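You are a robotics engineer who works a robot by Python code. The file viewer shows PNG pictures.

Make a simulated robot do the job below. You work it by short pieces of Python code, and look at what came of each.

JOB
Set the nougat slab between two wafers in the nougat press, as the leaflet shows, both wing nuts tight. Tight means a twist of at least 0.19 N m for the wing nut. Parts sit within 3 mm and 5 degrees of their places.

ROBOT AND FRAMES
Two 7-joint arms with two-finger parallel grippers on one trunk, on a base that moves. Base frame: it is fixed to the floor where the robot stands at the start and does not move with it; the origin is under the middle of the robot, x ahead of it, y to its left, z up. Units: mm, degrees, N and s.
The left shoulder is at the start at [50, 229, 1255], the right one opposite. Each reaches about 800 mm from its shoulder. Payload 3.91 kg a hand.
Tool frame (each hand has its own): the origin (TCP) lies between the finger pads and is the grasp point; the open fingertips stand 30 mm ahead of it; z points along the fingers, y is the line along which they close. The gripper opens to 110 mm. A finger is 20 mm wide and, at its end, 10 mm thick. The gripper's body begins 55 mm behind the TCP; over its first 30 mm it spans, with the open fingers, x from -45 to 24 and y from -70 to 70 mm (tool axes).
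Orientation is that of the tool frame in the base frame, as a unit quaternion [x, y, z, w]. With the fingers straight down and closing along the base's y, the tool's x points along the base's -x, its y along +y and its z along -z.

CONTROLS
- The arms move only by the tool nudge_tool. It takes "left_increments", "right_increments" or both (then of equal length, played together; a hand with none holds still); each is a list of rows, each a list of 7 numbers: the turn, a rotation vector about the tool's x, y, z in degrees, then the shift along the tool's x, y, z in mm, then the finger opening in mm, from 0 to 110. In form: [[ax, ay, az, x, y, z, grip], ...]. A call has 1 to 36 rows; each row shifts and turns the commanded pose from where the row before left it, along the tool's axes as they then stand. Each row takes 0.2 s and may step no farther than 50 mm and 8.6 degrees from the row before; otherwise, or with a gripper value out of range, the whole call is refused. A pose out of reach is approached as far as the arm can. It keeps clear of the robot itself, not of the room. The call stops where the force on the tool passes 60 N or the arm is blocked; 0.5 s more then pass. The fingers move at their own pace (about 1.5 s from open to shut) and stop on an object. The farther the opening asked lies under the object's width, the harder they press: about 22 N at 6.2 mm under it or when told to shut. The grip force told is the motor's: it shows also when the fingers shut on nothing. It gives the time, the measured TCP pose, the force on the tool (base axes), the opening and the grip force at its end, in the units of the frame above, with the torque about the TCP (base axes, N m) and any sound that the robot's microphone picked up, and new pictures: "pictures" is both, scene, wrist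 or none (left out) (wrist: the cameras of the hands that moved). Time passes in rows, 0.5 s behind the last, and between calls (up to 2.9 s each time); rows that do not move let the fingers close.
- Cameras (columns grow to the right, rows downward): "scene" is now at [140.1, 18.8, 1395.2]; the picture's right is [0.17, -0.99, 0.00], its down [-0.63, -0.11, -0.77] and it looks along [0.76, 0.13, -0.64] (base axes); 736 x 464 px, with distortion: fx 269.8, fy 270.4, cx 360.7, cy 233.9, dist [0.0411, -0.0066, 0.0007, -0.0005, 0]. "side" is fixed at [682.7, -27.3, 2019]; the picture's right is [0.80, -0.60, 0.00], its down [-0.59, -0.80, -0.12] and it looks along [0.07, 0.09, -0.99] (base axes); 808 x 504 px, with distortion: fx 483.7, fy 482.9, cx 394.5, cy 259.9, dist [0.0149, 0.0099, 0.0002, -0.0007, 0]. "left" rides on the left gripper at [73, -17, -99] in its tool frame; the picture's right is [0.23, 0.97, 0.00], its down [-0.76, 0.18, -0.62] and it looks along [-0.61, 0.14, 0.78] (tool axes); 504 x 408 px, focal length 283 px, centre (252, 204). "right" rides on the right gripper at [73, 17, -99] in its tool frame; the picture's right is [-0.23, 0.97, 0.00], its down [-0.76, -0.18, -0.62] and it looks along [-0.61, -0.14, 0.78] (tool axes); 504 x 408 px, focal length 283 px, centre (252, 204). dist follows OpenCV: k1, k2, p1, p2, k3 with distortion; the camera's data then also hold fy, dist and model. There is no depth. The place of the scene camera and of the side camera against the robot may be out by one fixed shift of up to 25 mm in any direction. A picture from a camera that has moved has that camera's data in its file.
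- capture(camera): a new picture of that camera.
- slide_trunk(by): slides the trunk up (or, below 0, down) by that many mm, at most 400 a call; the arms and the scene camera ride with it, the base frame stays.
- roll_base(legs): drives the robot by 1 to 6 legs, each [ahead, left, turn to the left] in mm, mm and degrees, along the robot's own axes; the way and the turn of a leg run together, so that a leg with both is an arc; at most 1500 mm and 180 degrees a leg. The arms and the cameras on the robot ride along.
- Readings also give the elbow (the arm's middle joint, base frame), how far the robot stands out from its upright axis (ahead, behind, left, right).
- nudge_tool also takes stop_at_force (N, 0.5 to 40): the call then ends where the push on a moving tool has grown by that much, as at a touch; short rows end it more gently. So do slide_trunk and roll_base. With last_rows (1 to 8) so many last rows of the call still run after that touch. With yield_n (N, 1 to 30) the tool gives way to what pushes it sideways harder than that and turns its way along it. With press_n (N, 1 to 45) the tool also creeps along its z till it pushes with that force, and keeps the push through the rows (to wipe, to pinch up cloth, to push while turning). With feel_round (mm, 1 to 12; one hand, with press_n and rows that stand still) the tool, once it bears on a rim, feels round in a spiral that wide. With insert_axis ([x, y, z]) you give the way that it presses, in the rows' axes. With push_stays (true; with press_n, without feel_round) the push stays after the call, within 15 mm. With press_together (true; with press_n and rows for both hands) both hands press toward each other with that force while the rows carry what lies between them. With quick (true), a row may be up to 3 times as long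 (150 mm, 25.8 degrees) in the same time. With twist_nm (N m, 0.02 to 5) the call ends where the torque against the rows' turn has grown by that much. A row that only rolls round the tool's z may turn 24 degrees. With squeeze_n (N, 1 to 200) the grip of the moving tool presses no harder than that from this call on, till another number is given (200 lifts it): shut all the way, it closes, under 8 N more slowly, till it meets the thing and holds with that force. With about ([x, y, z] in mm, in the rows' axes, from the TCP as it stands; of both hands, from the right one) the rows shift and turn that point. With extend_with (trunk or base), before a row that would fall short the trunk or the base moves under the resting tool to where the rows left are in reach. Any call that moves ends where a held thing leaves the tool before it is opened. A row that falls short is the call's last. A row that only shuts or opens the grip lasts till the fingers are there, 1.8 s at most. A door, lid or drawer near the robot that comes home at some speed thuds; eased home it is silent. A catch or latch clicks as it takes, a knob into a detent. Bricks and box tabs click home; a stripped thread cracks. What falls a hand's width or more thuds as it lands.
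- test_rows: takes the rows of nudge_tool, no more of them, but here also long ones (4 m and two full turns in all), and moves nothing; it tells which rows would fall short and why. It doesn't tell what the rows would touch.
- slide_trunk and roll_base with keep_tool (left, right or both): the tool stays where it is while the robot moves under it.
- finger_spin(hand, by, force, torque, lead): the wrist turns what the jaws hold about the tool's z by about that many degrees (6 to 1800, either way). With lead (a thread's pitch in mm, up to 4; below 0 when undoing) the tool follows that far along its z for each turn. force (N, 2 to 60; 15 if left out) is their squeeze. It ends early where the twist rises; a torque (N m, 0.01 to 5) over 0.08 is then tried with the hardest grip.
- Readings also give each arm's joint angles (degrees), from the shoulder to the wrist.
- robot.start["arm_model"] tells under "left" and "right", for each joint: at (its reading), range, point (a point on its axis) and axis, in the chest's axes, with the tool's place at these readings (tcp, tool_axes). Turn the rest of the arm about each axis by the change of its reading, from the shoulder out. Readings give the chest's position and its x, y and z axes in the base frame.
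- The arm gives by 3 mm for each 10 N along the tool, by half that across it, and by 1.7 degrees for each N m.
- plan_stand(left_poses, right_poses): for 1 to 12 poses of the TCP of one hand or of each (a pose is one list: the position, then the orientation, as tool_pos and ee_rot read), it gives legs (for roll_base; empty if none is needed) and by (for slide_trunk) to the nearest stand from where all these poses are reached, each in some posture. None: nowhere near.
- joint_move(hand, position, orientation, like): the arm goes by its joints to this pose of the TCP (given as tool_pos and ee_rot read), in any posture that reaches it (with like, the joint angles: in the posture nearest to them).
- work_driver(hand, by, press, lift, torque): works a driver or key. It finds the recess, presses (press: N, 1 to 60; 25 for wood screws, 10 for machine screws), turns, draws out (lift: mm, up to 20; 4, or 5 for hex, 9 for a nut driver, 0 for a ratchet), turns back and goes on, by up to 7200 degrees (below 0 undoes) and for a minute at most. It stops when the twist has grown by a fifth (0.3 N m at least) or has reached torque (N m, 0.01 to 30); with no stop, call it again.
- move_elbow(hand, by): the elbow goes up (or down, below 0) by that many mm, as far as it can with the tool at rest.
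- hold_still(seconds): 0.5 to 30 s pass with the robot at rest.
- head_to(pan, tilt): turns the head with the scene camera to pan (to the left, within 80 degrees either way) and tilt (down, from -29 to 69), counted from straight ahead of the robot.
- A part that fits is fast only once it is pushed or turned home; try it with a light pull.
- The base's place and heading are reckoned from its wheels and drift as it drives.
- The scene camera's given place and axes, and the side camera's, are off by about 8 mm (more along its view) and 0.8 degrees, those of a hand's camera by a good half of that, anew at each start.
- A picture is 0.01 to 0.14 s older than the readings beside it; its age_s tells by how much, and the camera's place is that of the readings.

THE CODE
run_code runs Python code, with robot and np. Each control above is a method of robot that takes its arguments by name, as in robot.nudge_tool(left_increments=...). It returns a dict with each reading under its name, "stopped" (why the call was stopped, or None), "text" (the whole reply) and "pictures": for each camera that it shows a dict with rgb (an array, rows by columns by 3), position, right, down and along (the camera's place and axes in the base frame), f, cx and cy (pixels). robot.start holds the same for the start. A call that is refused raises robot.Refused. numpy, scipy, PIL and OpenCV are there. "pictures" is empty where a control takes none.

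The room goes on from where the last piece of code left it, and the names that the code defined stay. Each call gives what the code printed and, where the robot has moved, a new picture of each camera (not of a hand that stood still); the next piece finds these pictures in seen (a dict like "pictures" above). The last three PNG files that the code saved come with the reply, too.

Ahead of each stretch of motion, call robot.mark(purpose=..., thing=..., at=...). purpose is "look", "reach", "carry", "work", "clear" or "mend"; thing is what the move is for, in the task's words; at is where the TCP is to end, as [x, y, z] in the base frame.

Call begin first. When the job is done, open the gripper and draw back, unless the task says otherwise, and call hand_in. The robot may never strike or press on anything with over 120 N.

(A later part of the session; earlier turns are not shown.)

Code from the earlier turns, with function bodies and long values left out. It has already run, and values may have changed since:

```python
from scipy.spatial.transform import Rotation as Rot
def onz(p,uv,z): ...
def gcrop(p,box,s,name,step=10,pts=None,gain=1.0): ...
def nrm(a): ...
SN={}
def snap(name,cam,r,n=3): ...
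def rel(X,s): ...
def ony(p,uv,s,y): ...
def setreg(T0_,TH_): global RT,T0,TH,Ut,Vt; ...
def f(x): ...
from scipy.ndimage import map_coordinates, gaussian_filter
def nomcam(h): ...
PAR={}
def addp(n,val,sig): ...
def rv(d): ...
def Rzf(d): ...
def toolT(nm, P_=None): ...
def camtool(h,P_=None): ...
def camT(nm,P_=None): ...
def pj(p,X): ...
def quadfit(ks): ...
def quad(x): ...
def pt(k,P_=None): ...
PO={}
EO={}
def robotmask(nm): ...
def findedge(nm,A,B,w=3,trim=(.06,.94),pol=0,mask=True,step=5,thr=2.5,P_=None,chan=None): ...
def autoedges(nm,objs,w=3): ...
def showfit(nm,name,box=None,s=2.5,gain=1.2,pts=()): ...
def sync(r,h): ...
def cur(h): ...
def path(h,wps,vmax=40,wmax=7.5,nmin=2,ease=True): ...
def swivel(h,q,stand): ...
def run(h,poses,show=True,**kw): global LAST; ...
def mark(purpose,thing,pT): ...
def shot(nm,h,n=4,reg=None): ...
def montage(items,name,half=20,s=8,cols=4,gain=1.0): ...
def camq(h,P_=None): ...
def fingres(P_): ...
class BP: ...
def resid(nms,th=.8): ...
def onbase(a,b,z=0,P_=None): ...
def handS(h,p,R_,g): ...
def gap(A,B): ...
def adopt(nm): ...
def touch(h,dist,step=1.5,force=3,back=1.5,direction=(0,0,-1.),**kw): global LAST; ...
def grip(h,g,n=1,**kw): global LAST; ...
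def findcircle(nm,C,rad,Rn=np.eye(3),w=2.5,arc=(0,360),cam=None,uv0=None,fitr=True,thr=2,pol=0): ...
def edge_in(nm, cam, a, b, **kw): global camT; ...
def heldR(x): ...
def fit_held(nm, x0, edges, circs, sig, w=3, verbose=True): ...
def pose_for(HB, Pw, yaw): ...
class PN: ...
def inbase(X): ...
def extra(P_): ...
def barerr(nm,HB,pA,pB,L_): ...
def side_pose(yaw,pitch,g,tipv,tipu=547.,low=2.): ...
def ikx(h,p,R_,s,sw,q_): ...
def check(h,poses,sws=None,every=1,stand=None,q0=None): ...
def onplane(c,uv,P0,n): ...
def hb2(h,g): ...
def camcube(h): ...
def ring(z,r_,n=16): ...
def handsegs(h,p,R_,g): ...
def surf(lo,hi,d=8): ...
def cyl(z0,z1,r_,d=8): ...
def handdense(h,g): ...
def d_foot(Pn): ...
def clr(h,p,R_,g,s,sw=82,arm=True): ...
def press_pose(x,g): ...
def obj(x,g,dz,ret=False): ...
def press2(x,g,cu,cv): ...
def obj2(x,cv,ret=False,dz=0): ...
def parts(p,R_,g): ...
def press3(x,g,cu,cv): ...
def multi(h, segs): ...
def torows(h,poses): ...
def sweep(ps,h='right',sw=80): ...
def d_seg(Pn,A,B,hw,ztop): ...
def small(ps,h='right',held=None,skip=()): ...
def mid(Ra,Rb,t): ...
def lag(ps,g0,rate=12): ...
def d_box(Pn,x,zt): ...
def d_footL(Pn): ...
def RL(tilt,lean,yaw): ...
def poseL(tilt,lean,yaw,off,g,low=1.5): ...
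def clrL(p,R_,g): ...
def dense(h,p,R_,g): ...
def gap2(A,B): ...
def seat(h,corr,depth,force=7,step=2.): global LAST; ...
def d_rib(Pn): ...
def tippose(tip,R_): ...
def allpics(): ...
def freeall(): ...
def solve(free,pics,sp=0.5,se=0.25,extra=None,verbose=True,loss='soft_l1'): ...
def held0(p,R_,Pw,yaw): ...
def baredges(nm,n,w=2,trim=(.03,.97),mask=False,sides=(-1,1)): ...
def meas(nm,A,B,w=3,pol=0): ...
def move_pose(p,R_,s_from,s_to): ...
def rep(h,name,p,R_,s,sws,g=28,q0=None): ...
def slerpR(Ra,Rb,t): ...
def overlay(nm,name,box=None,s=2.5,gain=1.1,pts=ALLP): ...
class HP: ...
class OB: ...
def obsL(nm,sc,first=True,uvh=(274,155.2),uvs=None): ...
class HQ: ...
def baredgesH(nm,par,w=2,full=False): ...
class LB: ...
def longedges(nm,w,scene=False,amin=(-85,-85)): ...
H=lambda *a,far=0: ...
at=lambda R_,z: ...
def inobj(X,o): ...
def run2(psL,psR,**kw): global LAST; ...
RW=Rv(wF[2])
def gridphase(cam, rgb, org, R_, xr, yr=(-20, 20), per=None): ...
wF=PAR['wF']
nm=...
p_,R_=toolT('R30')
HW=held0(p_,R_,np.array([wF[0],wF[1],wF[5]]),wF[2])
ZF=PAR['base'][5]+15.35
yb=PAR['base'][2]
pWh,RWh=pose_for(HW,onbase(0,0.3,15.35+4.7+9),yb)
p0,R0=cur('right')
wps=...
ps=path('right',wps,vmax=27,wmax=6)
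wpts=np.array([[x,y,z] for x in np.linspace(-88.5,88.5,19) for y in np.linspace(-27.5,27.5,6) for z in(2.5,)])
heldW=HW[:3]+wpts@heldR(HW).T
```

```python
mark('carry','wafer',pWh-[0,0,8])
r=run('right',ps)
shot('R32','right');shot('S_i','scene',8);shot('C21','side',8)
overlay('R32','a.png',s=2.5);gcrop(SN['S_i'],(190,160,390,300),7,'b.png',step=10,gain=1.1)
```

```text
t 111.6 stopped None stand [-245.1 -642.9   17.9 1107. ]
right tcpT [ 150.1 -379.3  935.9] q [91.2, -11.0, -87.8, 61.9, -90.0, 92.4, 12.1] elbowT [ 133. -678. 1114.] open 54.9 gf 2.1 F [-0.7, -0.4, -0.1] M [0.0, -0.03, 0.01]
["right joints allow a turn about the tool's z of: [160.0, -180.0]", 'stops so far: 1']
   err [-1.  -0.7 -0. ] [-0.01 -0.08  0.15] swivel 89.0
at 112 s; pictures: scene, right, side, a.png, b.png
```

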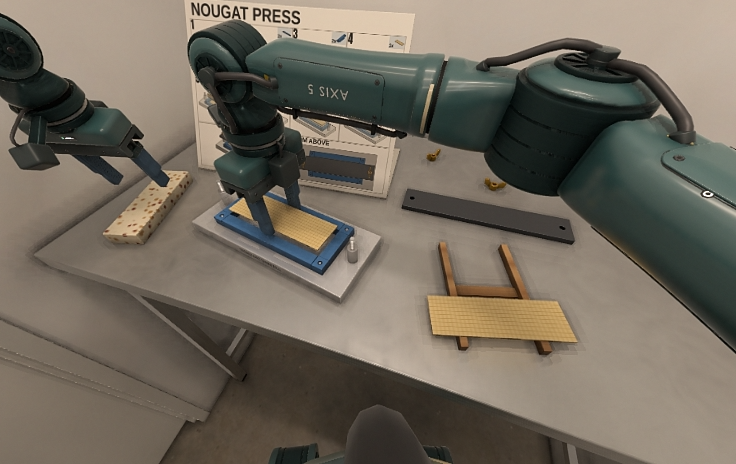

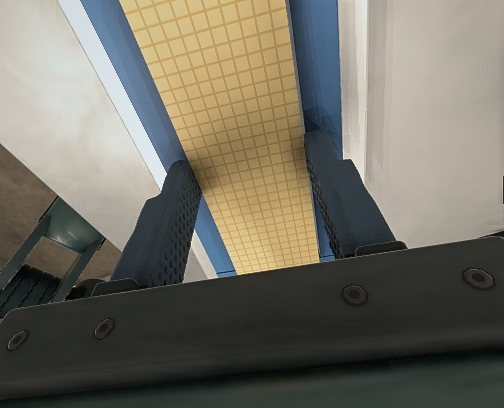

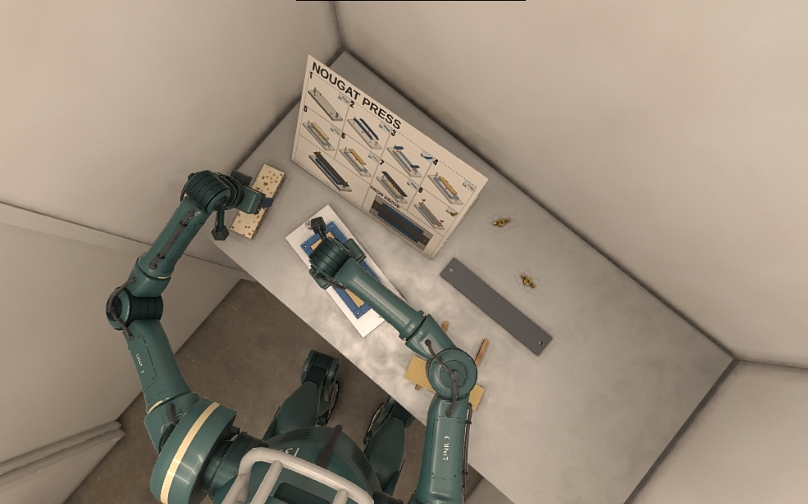

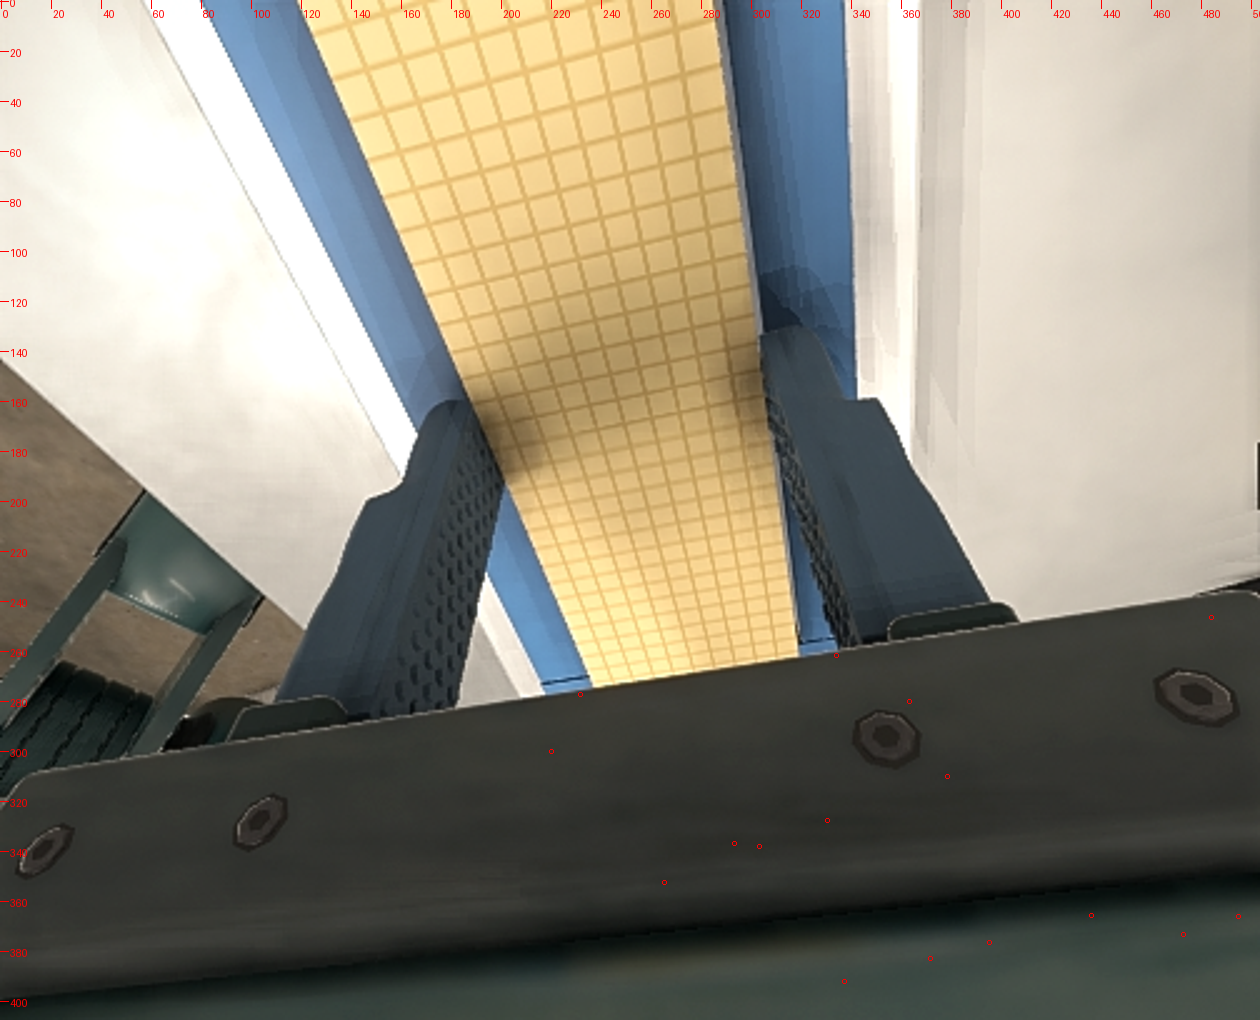

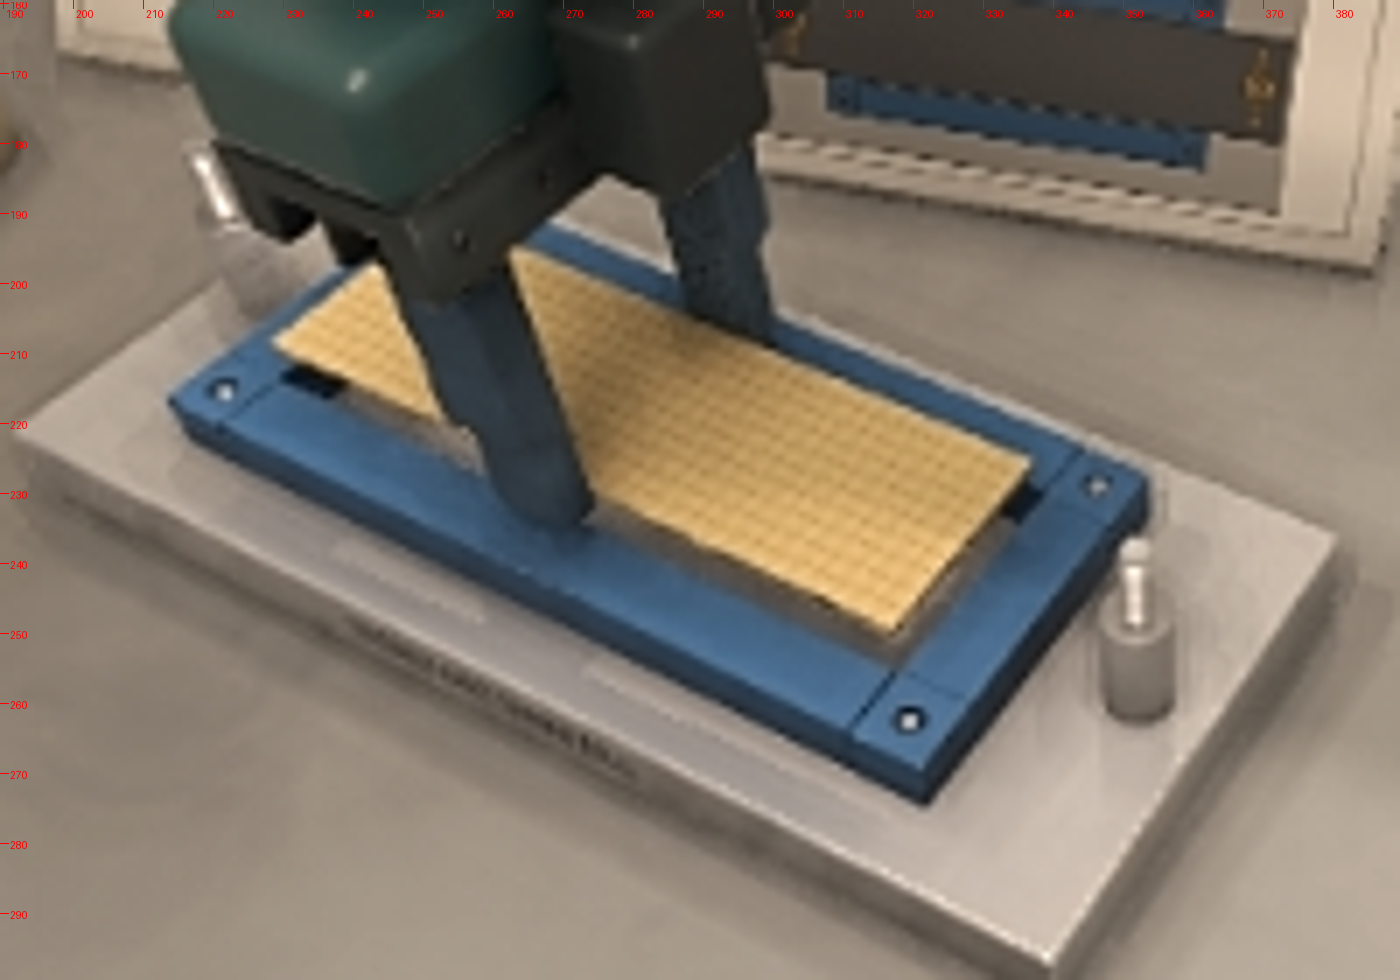

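```python
addp('sb',[-99.1,99.1,89.5],[.4,.4,.4])
class SBp:
    def __init__(s,*a): s.k=a
    def __hash__(s): return hash(s.k)
    def __eq__(s,o): return isinstance(o,SBp) and s.k==o.k
    def __repr__(s): return 'SB%s'%(s.k,)
    def __call__(s,P_):
        i,b,sa,h=s.k;return onbase(P_['sb'][i]+sa*P_['bd'][0],b,h*P_['bar'][3],P_=P_)
class HR:
    # corner of a held slab: sx,sy signs (or fractions), depth below its top
    def __init__(s,nm,par,obj,sx,sy,d=0): s.k=(nm,par,obj,sx,sy,d)
    def __hash__(s): return hash(s.k)
    def __eq__(s,o): return isinstance(o,HR) and s.k==o.k
    def __repr__(s): return 'HR%s'%(s.k[3:],)
    def __call__(s,P_):
        nm,par,obj,sx,sy,d=s.k;p,R_=toolT(nm,P_);x=P_[par];o=P_[obj]
        return p+R_@(x[:3]+heldR(x)@np.array([sx*o[3]/2,sy*o[4]/2,d]))
def E_(nm,L,w=2,step=4,show=True):
    E=[findedge(nm,A,B,w=w,mask=False,trim=(0,1),step=step) for A,B in L]
    if show: print(nm,[0 if e is None else len(e[2]) for e in E])
    return [e for e in E if e]
addp('hW',HW,[.3,.15,.3,.2,1,.3])
def frame_scene(nm,empty=False):
    L=[(LB(0,-80,-1,1),LB(0,80,-1,1)),(LB(0,-80,-1,0),LB(0,80,-1,0)),(LB(1,25,1,1),LB(1,100,1,1)),(SBp(1,-44,1,1),SBp(1,10,1,1)),(SBp(0,-44,-1,1),SBp(0,-10,-1,1)),(SBp(1,-25,-1,1),SBp(1,25,-1,1)),(LB(0,20,1,1),LB(0,85,1,1))]
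    if empty: L+=[(SBp(0,-25,1,1),SBp(0,25,1,1)),(SBp(0,-10,-1,1),SBp(0,44,-1,1)),(LB(1,-85,-1,1),LB(1,85,-1,1)),(LB(0,-85,1,1),LB(0,15,1,1)),(LB(1,-100,1,1),LB(1,20,1,1))]
    return E_(nm,L,1.5,3)
def frame_hand(nm):
    L=[(LB(0,-70,-1,1),LB(0,-15,-1,1)),(LB(1,-70,1,1),LB(1,-15,1,1)),(LB(0,50,-1,1),LB(0,90,-1,1)),(OB(-70,-64.28,0),OB(-5,-64.28,0))]
    return E_(nm,L,3,5)
def slab_obs(nm,sc,par,obj,w=2):
    H=lambda *a:HR(nm,par,obj,*a)
    Eh=E_(nm,[(H(.78,-1),H(.18,-1)),(H(-.25,-1),H(-.8,-1)),(H(.78,1),H(.18,1)),(H(-.3,1),H(-.8,1))],w,5)
    Es=E_(sc,[(H(-1,-.9),H(-1,.9)),(H(-.15,-1),H(-.97,-1)),(H(.6,1),H(-.97,1)),(H(1,-.93),H(1,-.1)),(H(.97,-1),H(.45,-1))],1.5,3)
    return Eh,Es
nm='R32';sc='S_i';PO[nm]={};PO[sc]={};PO['S_h']={}
for it in range(2):
    Eh,Es=slab_obs(nm,sc,'hW','wF')
    EO[nm]=Eh+frame_hand(nm);EO[sc]=Es+frame_scene(sc)+autoedges(sc,['plate','wN','noug'],2)+E_(sc,[('NR','FR')],2);EO['S_h']=frame_scene('S_h',True)+autoedges('S_h',['base','plate','wN','noug'],2)
    solve(['n_R32','n_S_i','n_S_h','hW','sb','lb'],[nm,sc,'S_h','L11','L12','L13'],sp=.25,verbose=['n_R32','n_S_i','hW','sb','lb'] if it else [])
resid([nm,sc,'S_h'])
def slaberr(nm,par,obj):
    for sx in(1,-1): print('end',sx,inbase(pt(HR(nm,par,obj,sx,0))).round(2),end=' ')
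    print('centre',inbase(pt(HR(nm,par,obj,0,0))).round(2),'frame a',PAR['sb'][:2]+np.array([1,-1])*PAR['bd'][0],'b',PAR['lb'][:2]+np.array([1,-1])*PAR['bd'][0])
slaberr(nm,'hW','wF')
c=camT(nm);print('joint lines',[inbase(onz(c,u,ZF)).round(2) for u in[(217.5,273),(233,270.2),(320,257.2),(332,255.2)]])
gcrop(SN[nm],(200,235,350,290),9,'a.png',step=10);showfit(sc,'b.png',(190,160,390,300),7)
```

```text
R32 [27, 12, 22, 9]
S_i [10, 14, 24, 5, 8]
R32 [18, 19, 9, 27]
S_i [27, 27, 13, 11, 5, 10, 13]
S_i [18]
S_h [28, 27, 14, 11, 7, 10, 13, 9, 10, 27, 17, 19]
R32 [27, 12, 22, 9]
S_i [10, 14, 24, 5, 8]
R32 [26, 20, 9, 27]
S_i [27, 27, 14, 11, 6, 10, 13]
S_i [18]
S_h [28, 27, 14, 11, 7, 10, 13, 9, 10, 27, 17, 19]
cost 198.9 n 1665
n_R32 [ 1.46  0.16 -0.39  0.03  0.54  0.05] +- [0.34 0.73 0.23 0.07 0.36 0.06]
n_S_i [-0.48  0.52 -0.54  0.01 -0.13 -0.06] +- [0.19 0.23 0.19 0.02 0.03 0.02]
hW [-0.32 -0.03 24.85 -0.04  0.13 -0.25] +- [0.23 0.04 0.14 0.04 0.1  0.31]
sb [-99.69  99.09  89.5 ] +- [0.2  0.14 0.4 ]
lb [ -37.89   38.8  -107.87  -89.43] +- [0.02 0.05 0.04 0.04]
R32 {} [-0.04, -0.08, 0.07, 0.13, -0.59, 0.02, -0.17, 0.93]
S_i {} [-0.01, -0.3, 0.01, 0.06, -0.43, 0.07, 0.06, 0.01, 0.01, 0.11, 0.05, -0.08, -0.09, -0.17, -0.0, -0.04, 0.19, -0.05, -0.06, -0.18, 0.02, -0.48]
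S_h {} [0.06, 0.0, -0.07, -0.04, 0.06, 0.0, 0.06, -0.02, -0.06, 0.07, 0.12, -0.0, 0.96, -0.04, 0.04, -0.07, -0.02, -0.02, 0.01, 0.03, 0.08, 0.03, -0.05]
end 1 [-88.1   -0.32  28.24] end -1 [88.87  0.34 27.81] centre [ 0.38  0.01 28.02] frame a [-90.79  90.19] b [-28.99  29.9 ]
joint lines [array([ 91.19, -45.92,  15.35]), array([ 90.56, -33.77,  15.35]), array([90.17, 29.9 , 15.35]), array([89.9 , 38.25, 15.35])]
at 112 s; pictures: a.png, b.png
```

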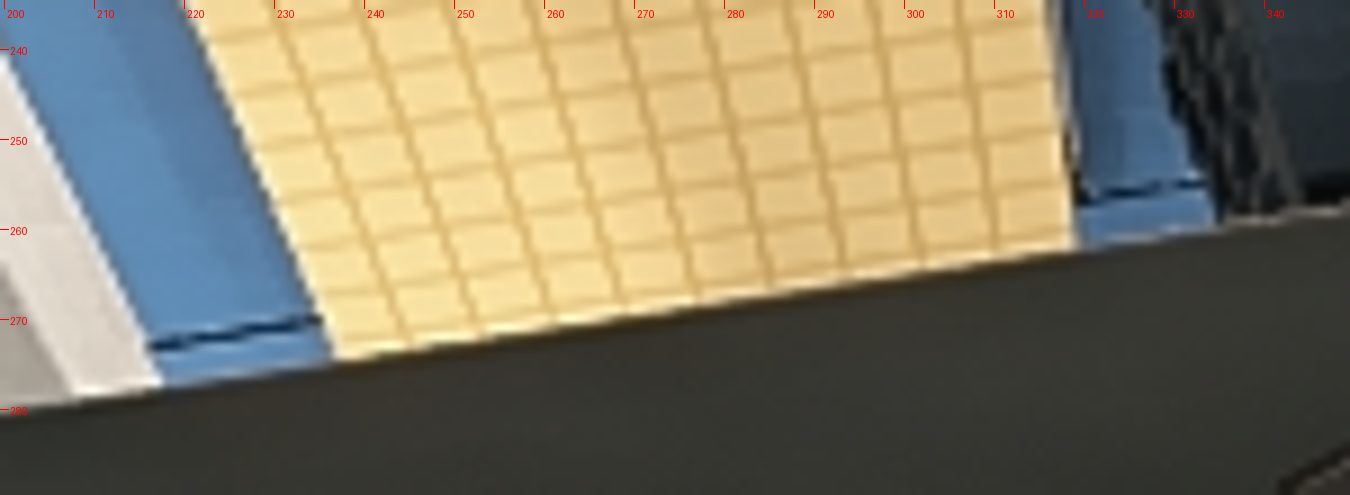

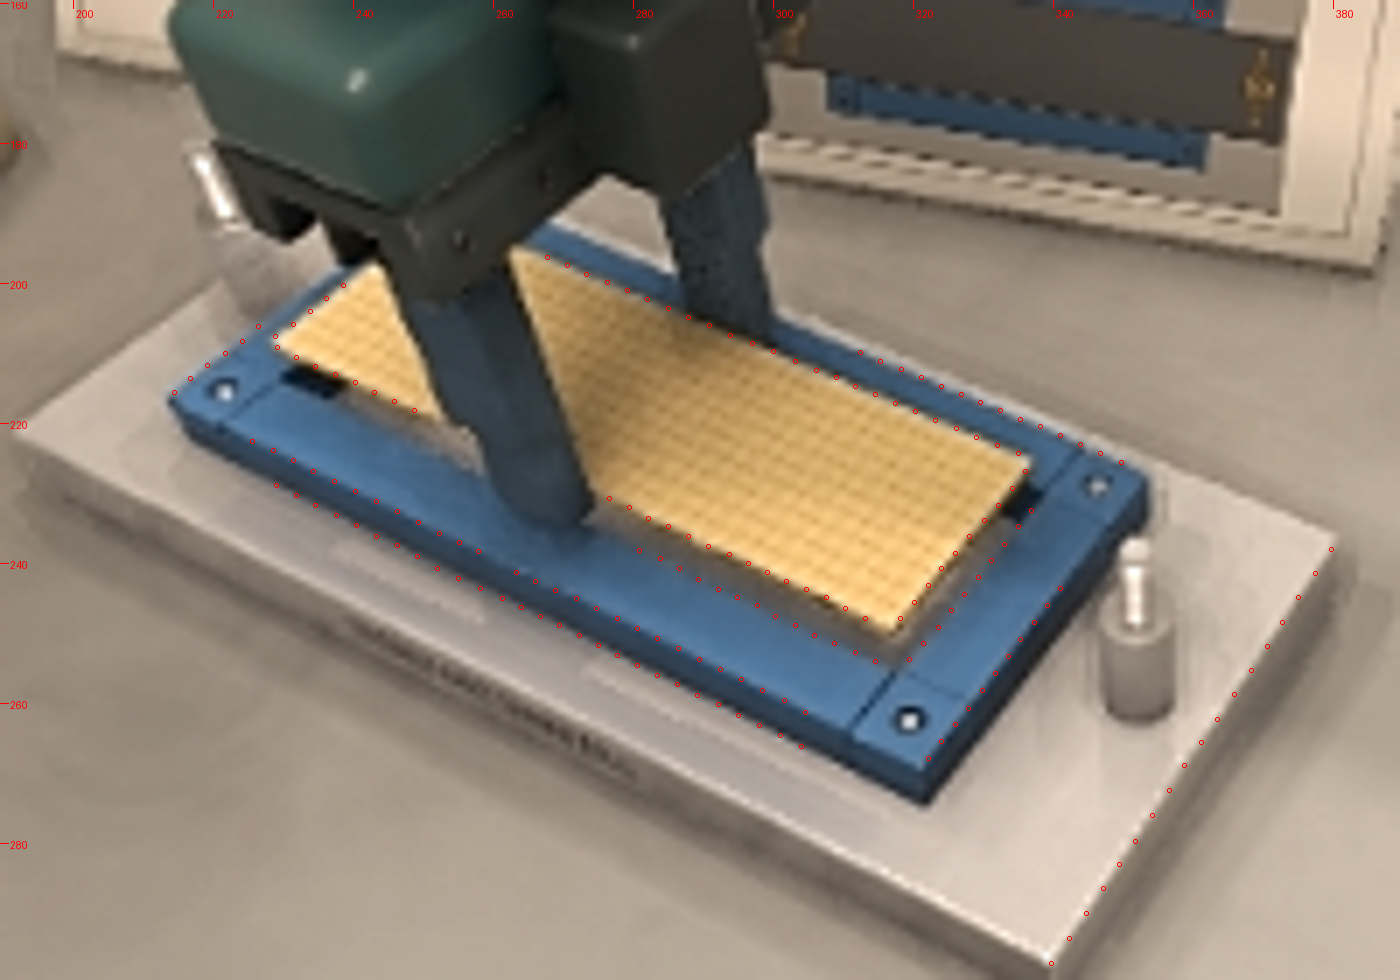

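```python
def frame_hand(nm,inner=True):
    L=[(LB(1,-70,1,1),LB(1,-15,1,1)),(LB(0,50,-1,1),LB(0,90,-1,1))]+([(LB(1,-70,-1,1),LB(1,-15,-1,1))] if inner else [])
    return E_(nm,L,2,5)
class JL:
    def __init__(s,b): s.k=b
    def __hash__(s): return hash(s.k)
    def __eq__(s,o): return isinstance(o,JL) and s.k==o.k
    def __call__(s,P_): return onbase(P_['sb'][1]-P_['bd'][0]-.3,s.k,P_['bar'][3],P_=P_)
def lineobs(nm,A,B,uvs):
    c=camT(nm);a,b=pt(A),pt(B);ts=np.linspace(0,1,200);U=pj(c,a+ts[:,None]*(b-a));uvs=np.array(uvs,float)
    t=np.array([ts[np.linalg.norm(U-u,axis=1).argmin()] for u in uvs]);tg=nrm(U[-1]-U[0]);return (A,B,t,uvs,np.tile([-tg[1],tg[0]],(len(t),1)))
def darkline(nm,cols,v0):
    I=SN[nm]['rgb'].astype(float).sum(2);out=[]
    for u,v in zip(cols,v0):
        vs=np.arange(int(round(v))-2,int(round(v))+3);col=I[vs,u-1:u+2].mean(1);w=np.maximum(np.minimum(col[0],col[-1])-col,0);out.append((u,(w*vs).sum()/w.sum()))
    return out
PAR['n_R32']=np.zeros(6);PAR['n_S_i']=np.zeros(6);PAR['hW']=HW.copy()
jl=darkline(nm,[220,226,231,323,329],[272.4,271.4,270.6,256.3,255.4]);print(np.round(jl,2))
for it in range(2):
    Eh,Es=slab_obs(nm,sc,'hW','wF')
    EO[nm]=Eh+frame_hand(nm)+[lineobs(nm,JL(-50),JL(50),jl)];EO[sc]=Es+frame_scene(sc)+autoedges(sc,['plate','wN'],2)
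    solve(['n_R32','n_S_i','n_S_h','hW','sb'],[nm,sc,'S_h'],sp=.25,verbose=['n_R32','n_S_i','hW','sb'] if it else [])
resid([nm,sc]);slaberr(nm,'hW','wF')
showfit(nm,'a.png',(70,0,380,290),4)
```

```text
[[220.   272.51]
 [226.   271.58]
 [231.   270.76]
 [323.   256.  ]
 [329.   255.31]]
R32 [27, 12, 22, 9]
S_i [10, 14, 24, 5, 8]
R32 [3, 9, 0]
S_i [28, 27, 13, 11, 6, 10, 13]
R32 [27, 12, 22, 8]
S_i [10, 14, 24, 5, 8]
R32 [20, 9, 22]
S_i [28, 27, 14, 11, 6, 10, 13]
cost 52.4 n 741
n_R32 [ 1.05  0.13 -0.75 -0.01 -0.01 -0.07] +- [0.07 0.37 0.24 0.06 0.06 0.08]
n_S_i [-0.06  0.53 -0.23 -0.02 -0.06 -0.05] +- [0.18 0.27 0.23 0.03 0.02 0.02]
hW [-0.22  0.   24.74 -0.05  0.1  -0.14] +- [0.26 0.04 0.14 0.04 0.11 0.26]
sb [-99.59  99.18  89.5 ] +- [0.22 0.15 0.4 ]
R32 {} [0.03, -0.05, 0.0, 0.06, 0.14, 0.04, -0.17, 0.02]
S_i {} [-0.09, -0.04, 0.06, 0.19, -0.27, 0.05, 0.03, -0.04, -0.02, 0.05, 0.01, -0.09, -0.05, -0.05, 0.1, -0.02, 0.07, -0.04, 0.02]
end 1 [-88.16  -0.29  27.85] end -1 [88.81  0.05 27.71] centre [ 0.33 -0.12 27.78] frame a [-90.69  90.28] b [-28.99  29.9 ]
at 112 s; pictures: a.png
```

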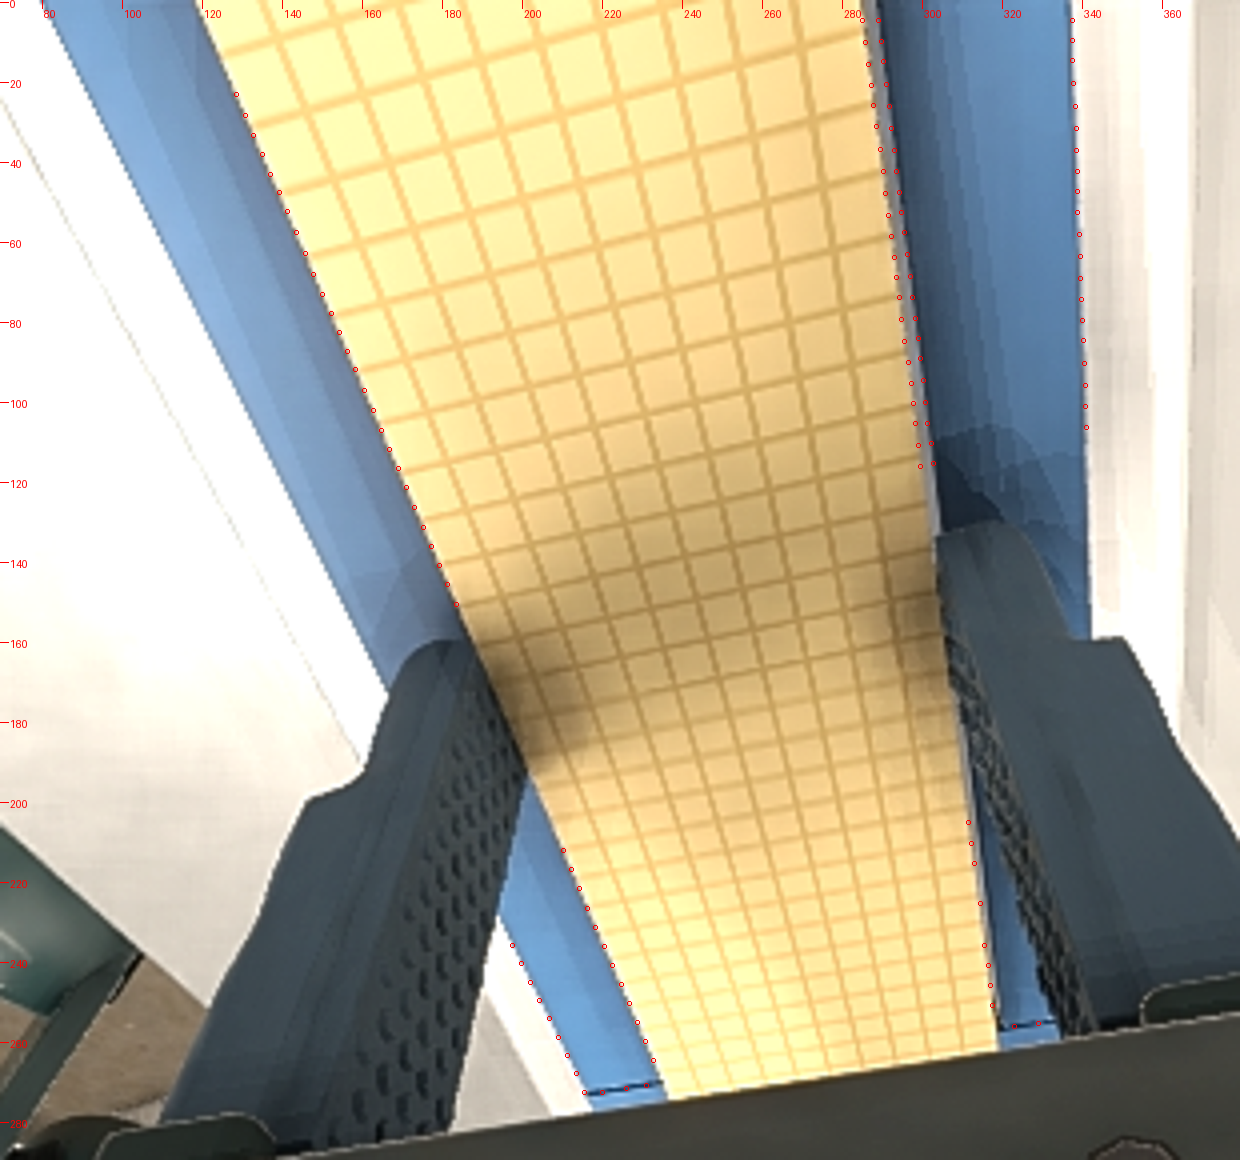

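```python
adopt('R32')
pS,RS=pose_for(PAR['hW'],onbase(-.1,.45,27.8-7.0),yb);p0,R0=cur('right');print(pS-p0)
ps=[(np.r_[pS[:2],p0[2]-2],RS,0),(pS+[0,0,2],RS,0),(pS,RS,0)]
r=run('right',ps,stop_at_force=4)
shot('R33','right');shot('S_j','scene',8)
nm='R33';sc='S_j';PO[nm]={};PO[sc]={}
c=camT(nm);print(pj(c,np.array([pt(JL(b)) for b in(-45,-40,-35,33,37)])))
gcrop(SN[nm],(70,0,380,290),4,'a.png',step=20);gcrop(SN[sc],(190,160,390,300),7,'b.png',step=10,gain=1.1)
```

```text
adopt shift [-0.56 -0.34 -1.34] [ 0.01 -0.13  0.06]
[ 0.76  0.3  -6.98]
t 112.7 stopped None stand [-245.2 -643.1   17.9 1107. ]
right tcpT [ 152.6 -378.9  930. ] q [90.5, -11.2, -88.2, 61.1, -90.1, 92.0, 11.5] elbowT [ 135. -678. 1113.] open 54.9 gf 2.6 F [0.0, 0.1, 0.8] M [0.01, 0.0, 0.02]
["right joints allow a turn about the tool's z of: [160.0, -180.0]", 'stops so far: 1']
   err [ 1.3 -0.3  2.4] [-0.21  0.07  0.13] swivel 89.0
[[216.74 278.43]
 [223.34 277.47]
 [229.98 276.51]
 [325.07 262.71]
 [330.96 261.86]]
at 113 s; pictures: scene, right, side, a.png, b.png
```

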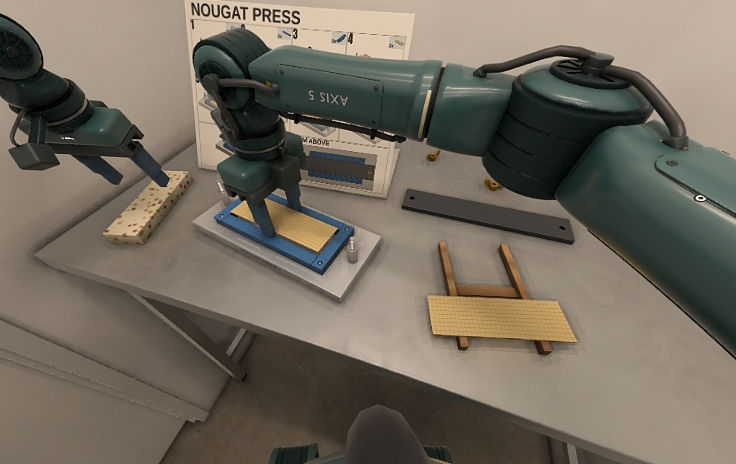

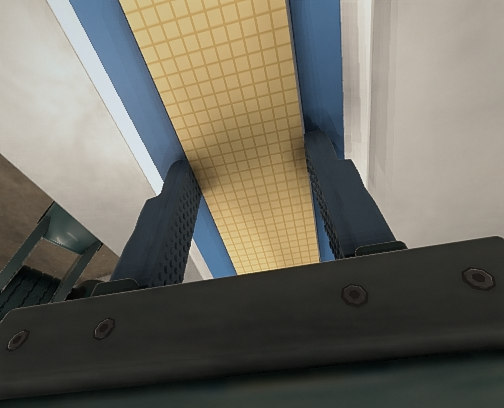

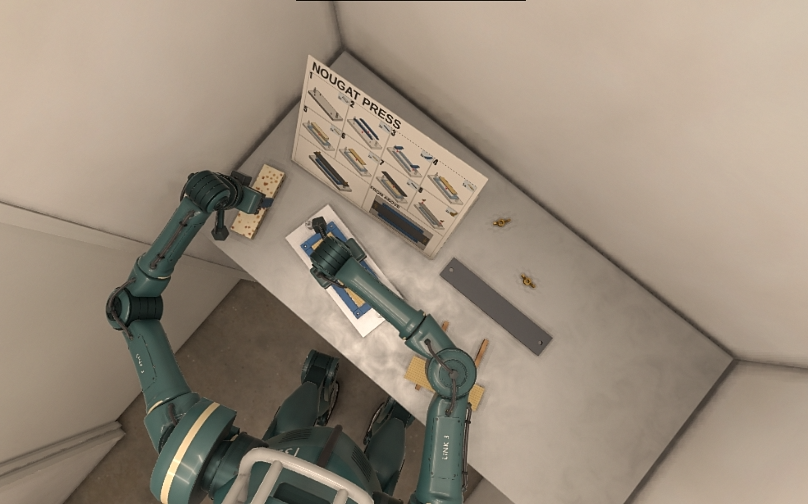

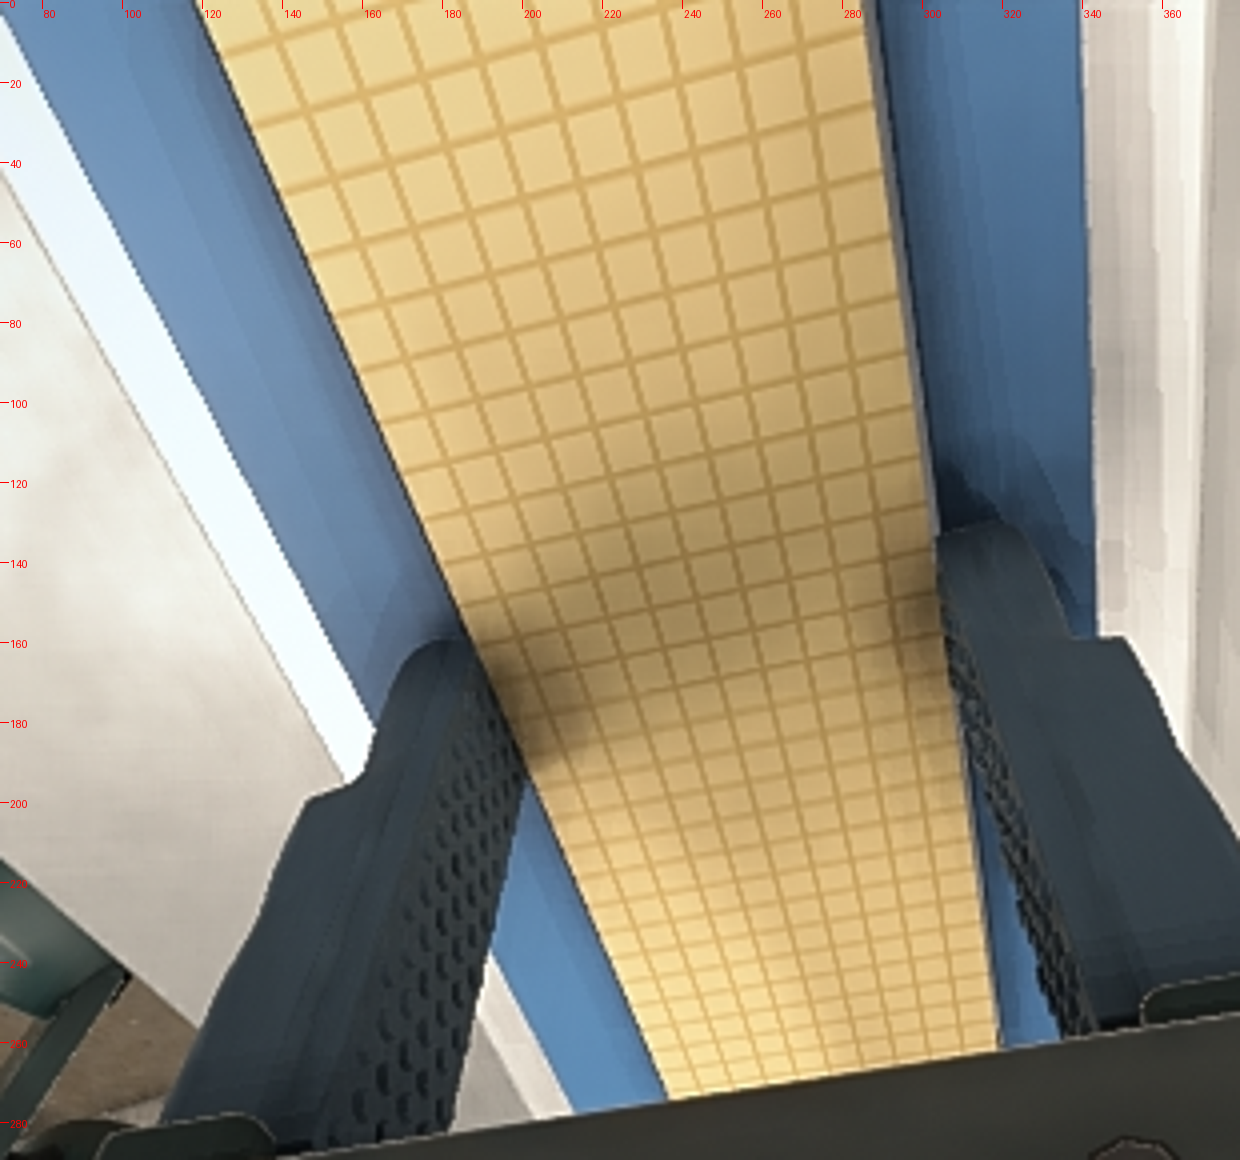

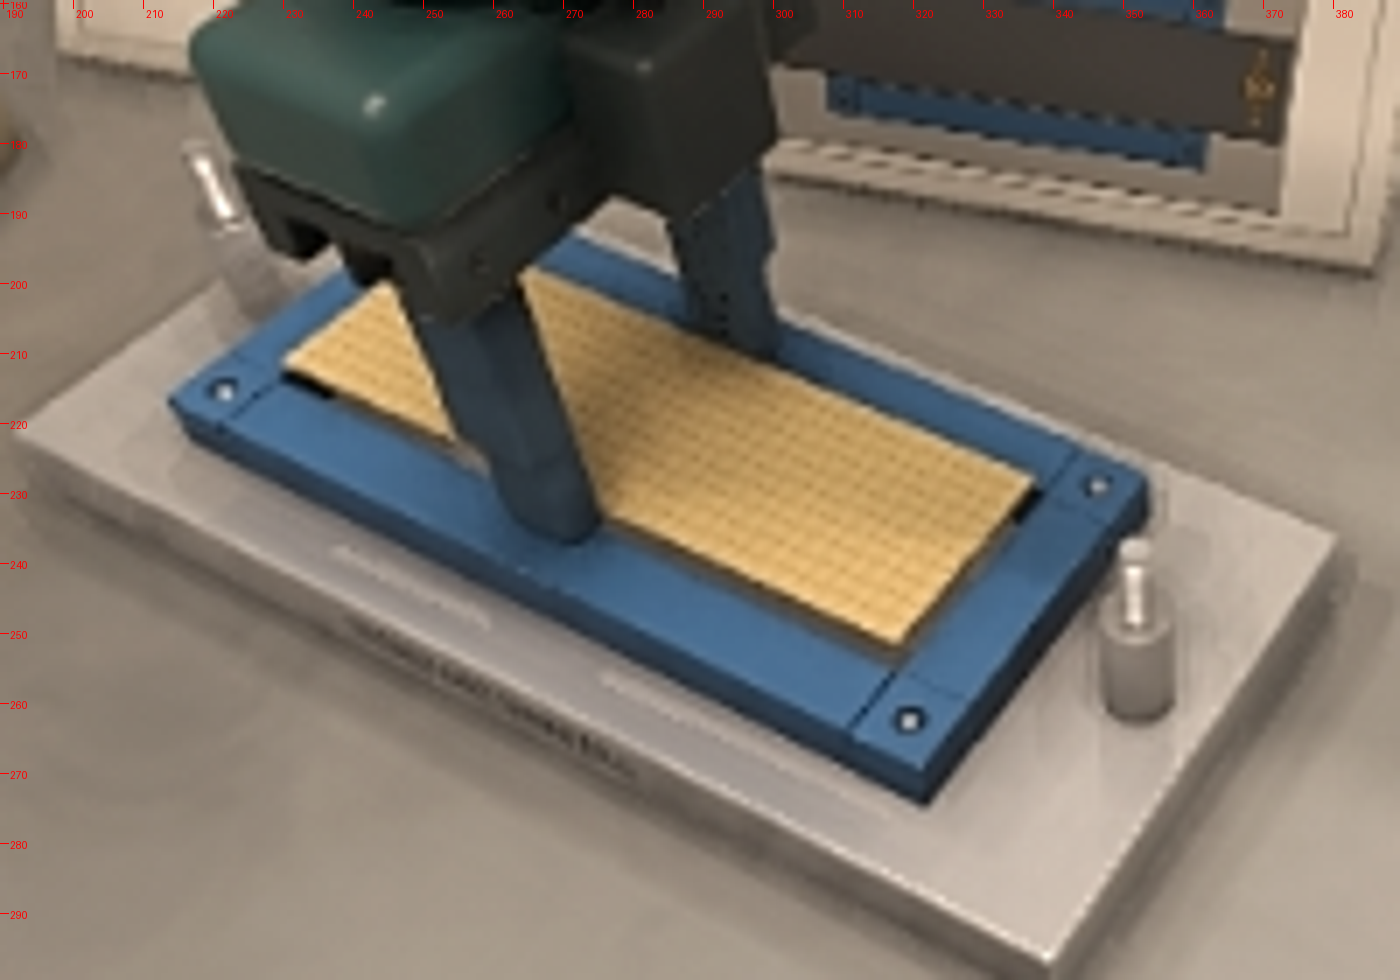

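```python
for it in range(3):
    Eh,Es=slab_obs(nm,sc,'hW','wF')
    EO[nm]=Eh+E_(nm,[(LB(1,-70,1,1),LB(1,-15,1,1)),(LB(0,50,-1,1),LB(0,85,-1,1))]+([(LB(1,-70,-1,1),LB(1,-15,-1,1))] if it else []),3 if it==0 else 2,5);EO[sc]=Es+frame_scene(sc)+autoedges(sc,['plate','wN'],2)
    solve(['n_R33','n_S_j','n_R32','n_S_i','hW'],[nm,sc,'R32','S_i'],sp=.25,verbose=['n_R33','n_S_j','hW'] if it==2 else [])
resid([nm,sc]);slaberr(nm,'hW','wF')
```

```text
R33 [27, 12, 22, 10]
S_j [10, 14, 24, 5, 8]
R33 [21, 8]
S_j [25, 27, 13, 11, 7, 6, 13]
R33 [27, 12, 21, 11]
S_j [10, 14, 24, 5, 8]
R33 [21, 8, 23]
S_j [27, 27, 14, 11, 7, 7, 13]
R33 [27, 12, 21, 11]
S_j [10, 14, 24, 5, 8]
R33 [20, 8, 23]
S_j [25, 27, 14, 11, 7, 7, 13]
cost 44.7 n 807
n_R33 [ 0.09 -0.01 -1.   -0.02  0.02 -0.05] +- [0.08 0.7  0.23 0.06 0.07 0.07]
n_S_j [-0.2   0.39 -0.56  0.   -0.1  -0.05] +- [0.17 0.24 0.19 0.02 0.02 0.02]
hW [-0.17  0.03 24.75 -0.07  0.13 -0.2 ] +- [0.23 0.03 0.11 0.03 0.08 0.24]
R33 {} [0.09, -0.07, -0.0, 0.41, 0.19, 0.06, -0.21]
S_j {} [-0.14, -0.12, -0.03, 0.24, -0.24, 0.07, 0.09, -0.02, -0.05, 0.01, 0.07, -0.09, -0.1, -0.11, 0.07, -0.04, 0.13, -0.02, 0.01]
end 1 [-88.43   0.61  20.9 ] end -1 [88.53  1.08 21.44] centre [ 0.05  0.84 21.17] frame a [-90.69  90.28] b [-28.99  29.9 ]
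at 113 s; pictures: none, as the robot has not moved
```

```python
mark('clear','wafer',cur('right')[0])
r=grip('right',68)
shot('R34','right');shot('S_k','scene',8)
gcrop(SN['R34'],(70,0,380,290),4,'a.png',step=20);gcrop(SN['S_k'],(190,160,390,300),7,'b.png',step=10,gain=1.1)
```

```text
t 113.2 stopped None stand [-245.1 -643.    17.9 1106.9]
right tcpT [ 152.5 -378.9  930. ] q [90.5, -11.2, -88.2, 61.2, -90.1, 92.0, 11.6] elbowT [ 135. -678. 1113.] open 67.8 gf 0.1 F [0.2, 0.6, 0.3] M [-0.02, 0.02, -0.01]
["right joints allow a turn about the tool's z of: [160.0, -180.0]", 'stops so far: 1']
at 113 s; pictures: scene, right, side, a.png, b.png
```

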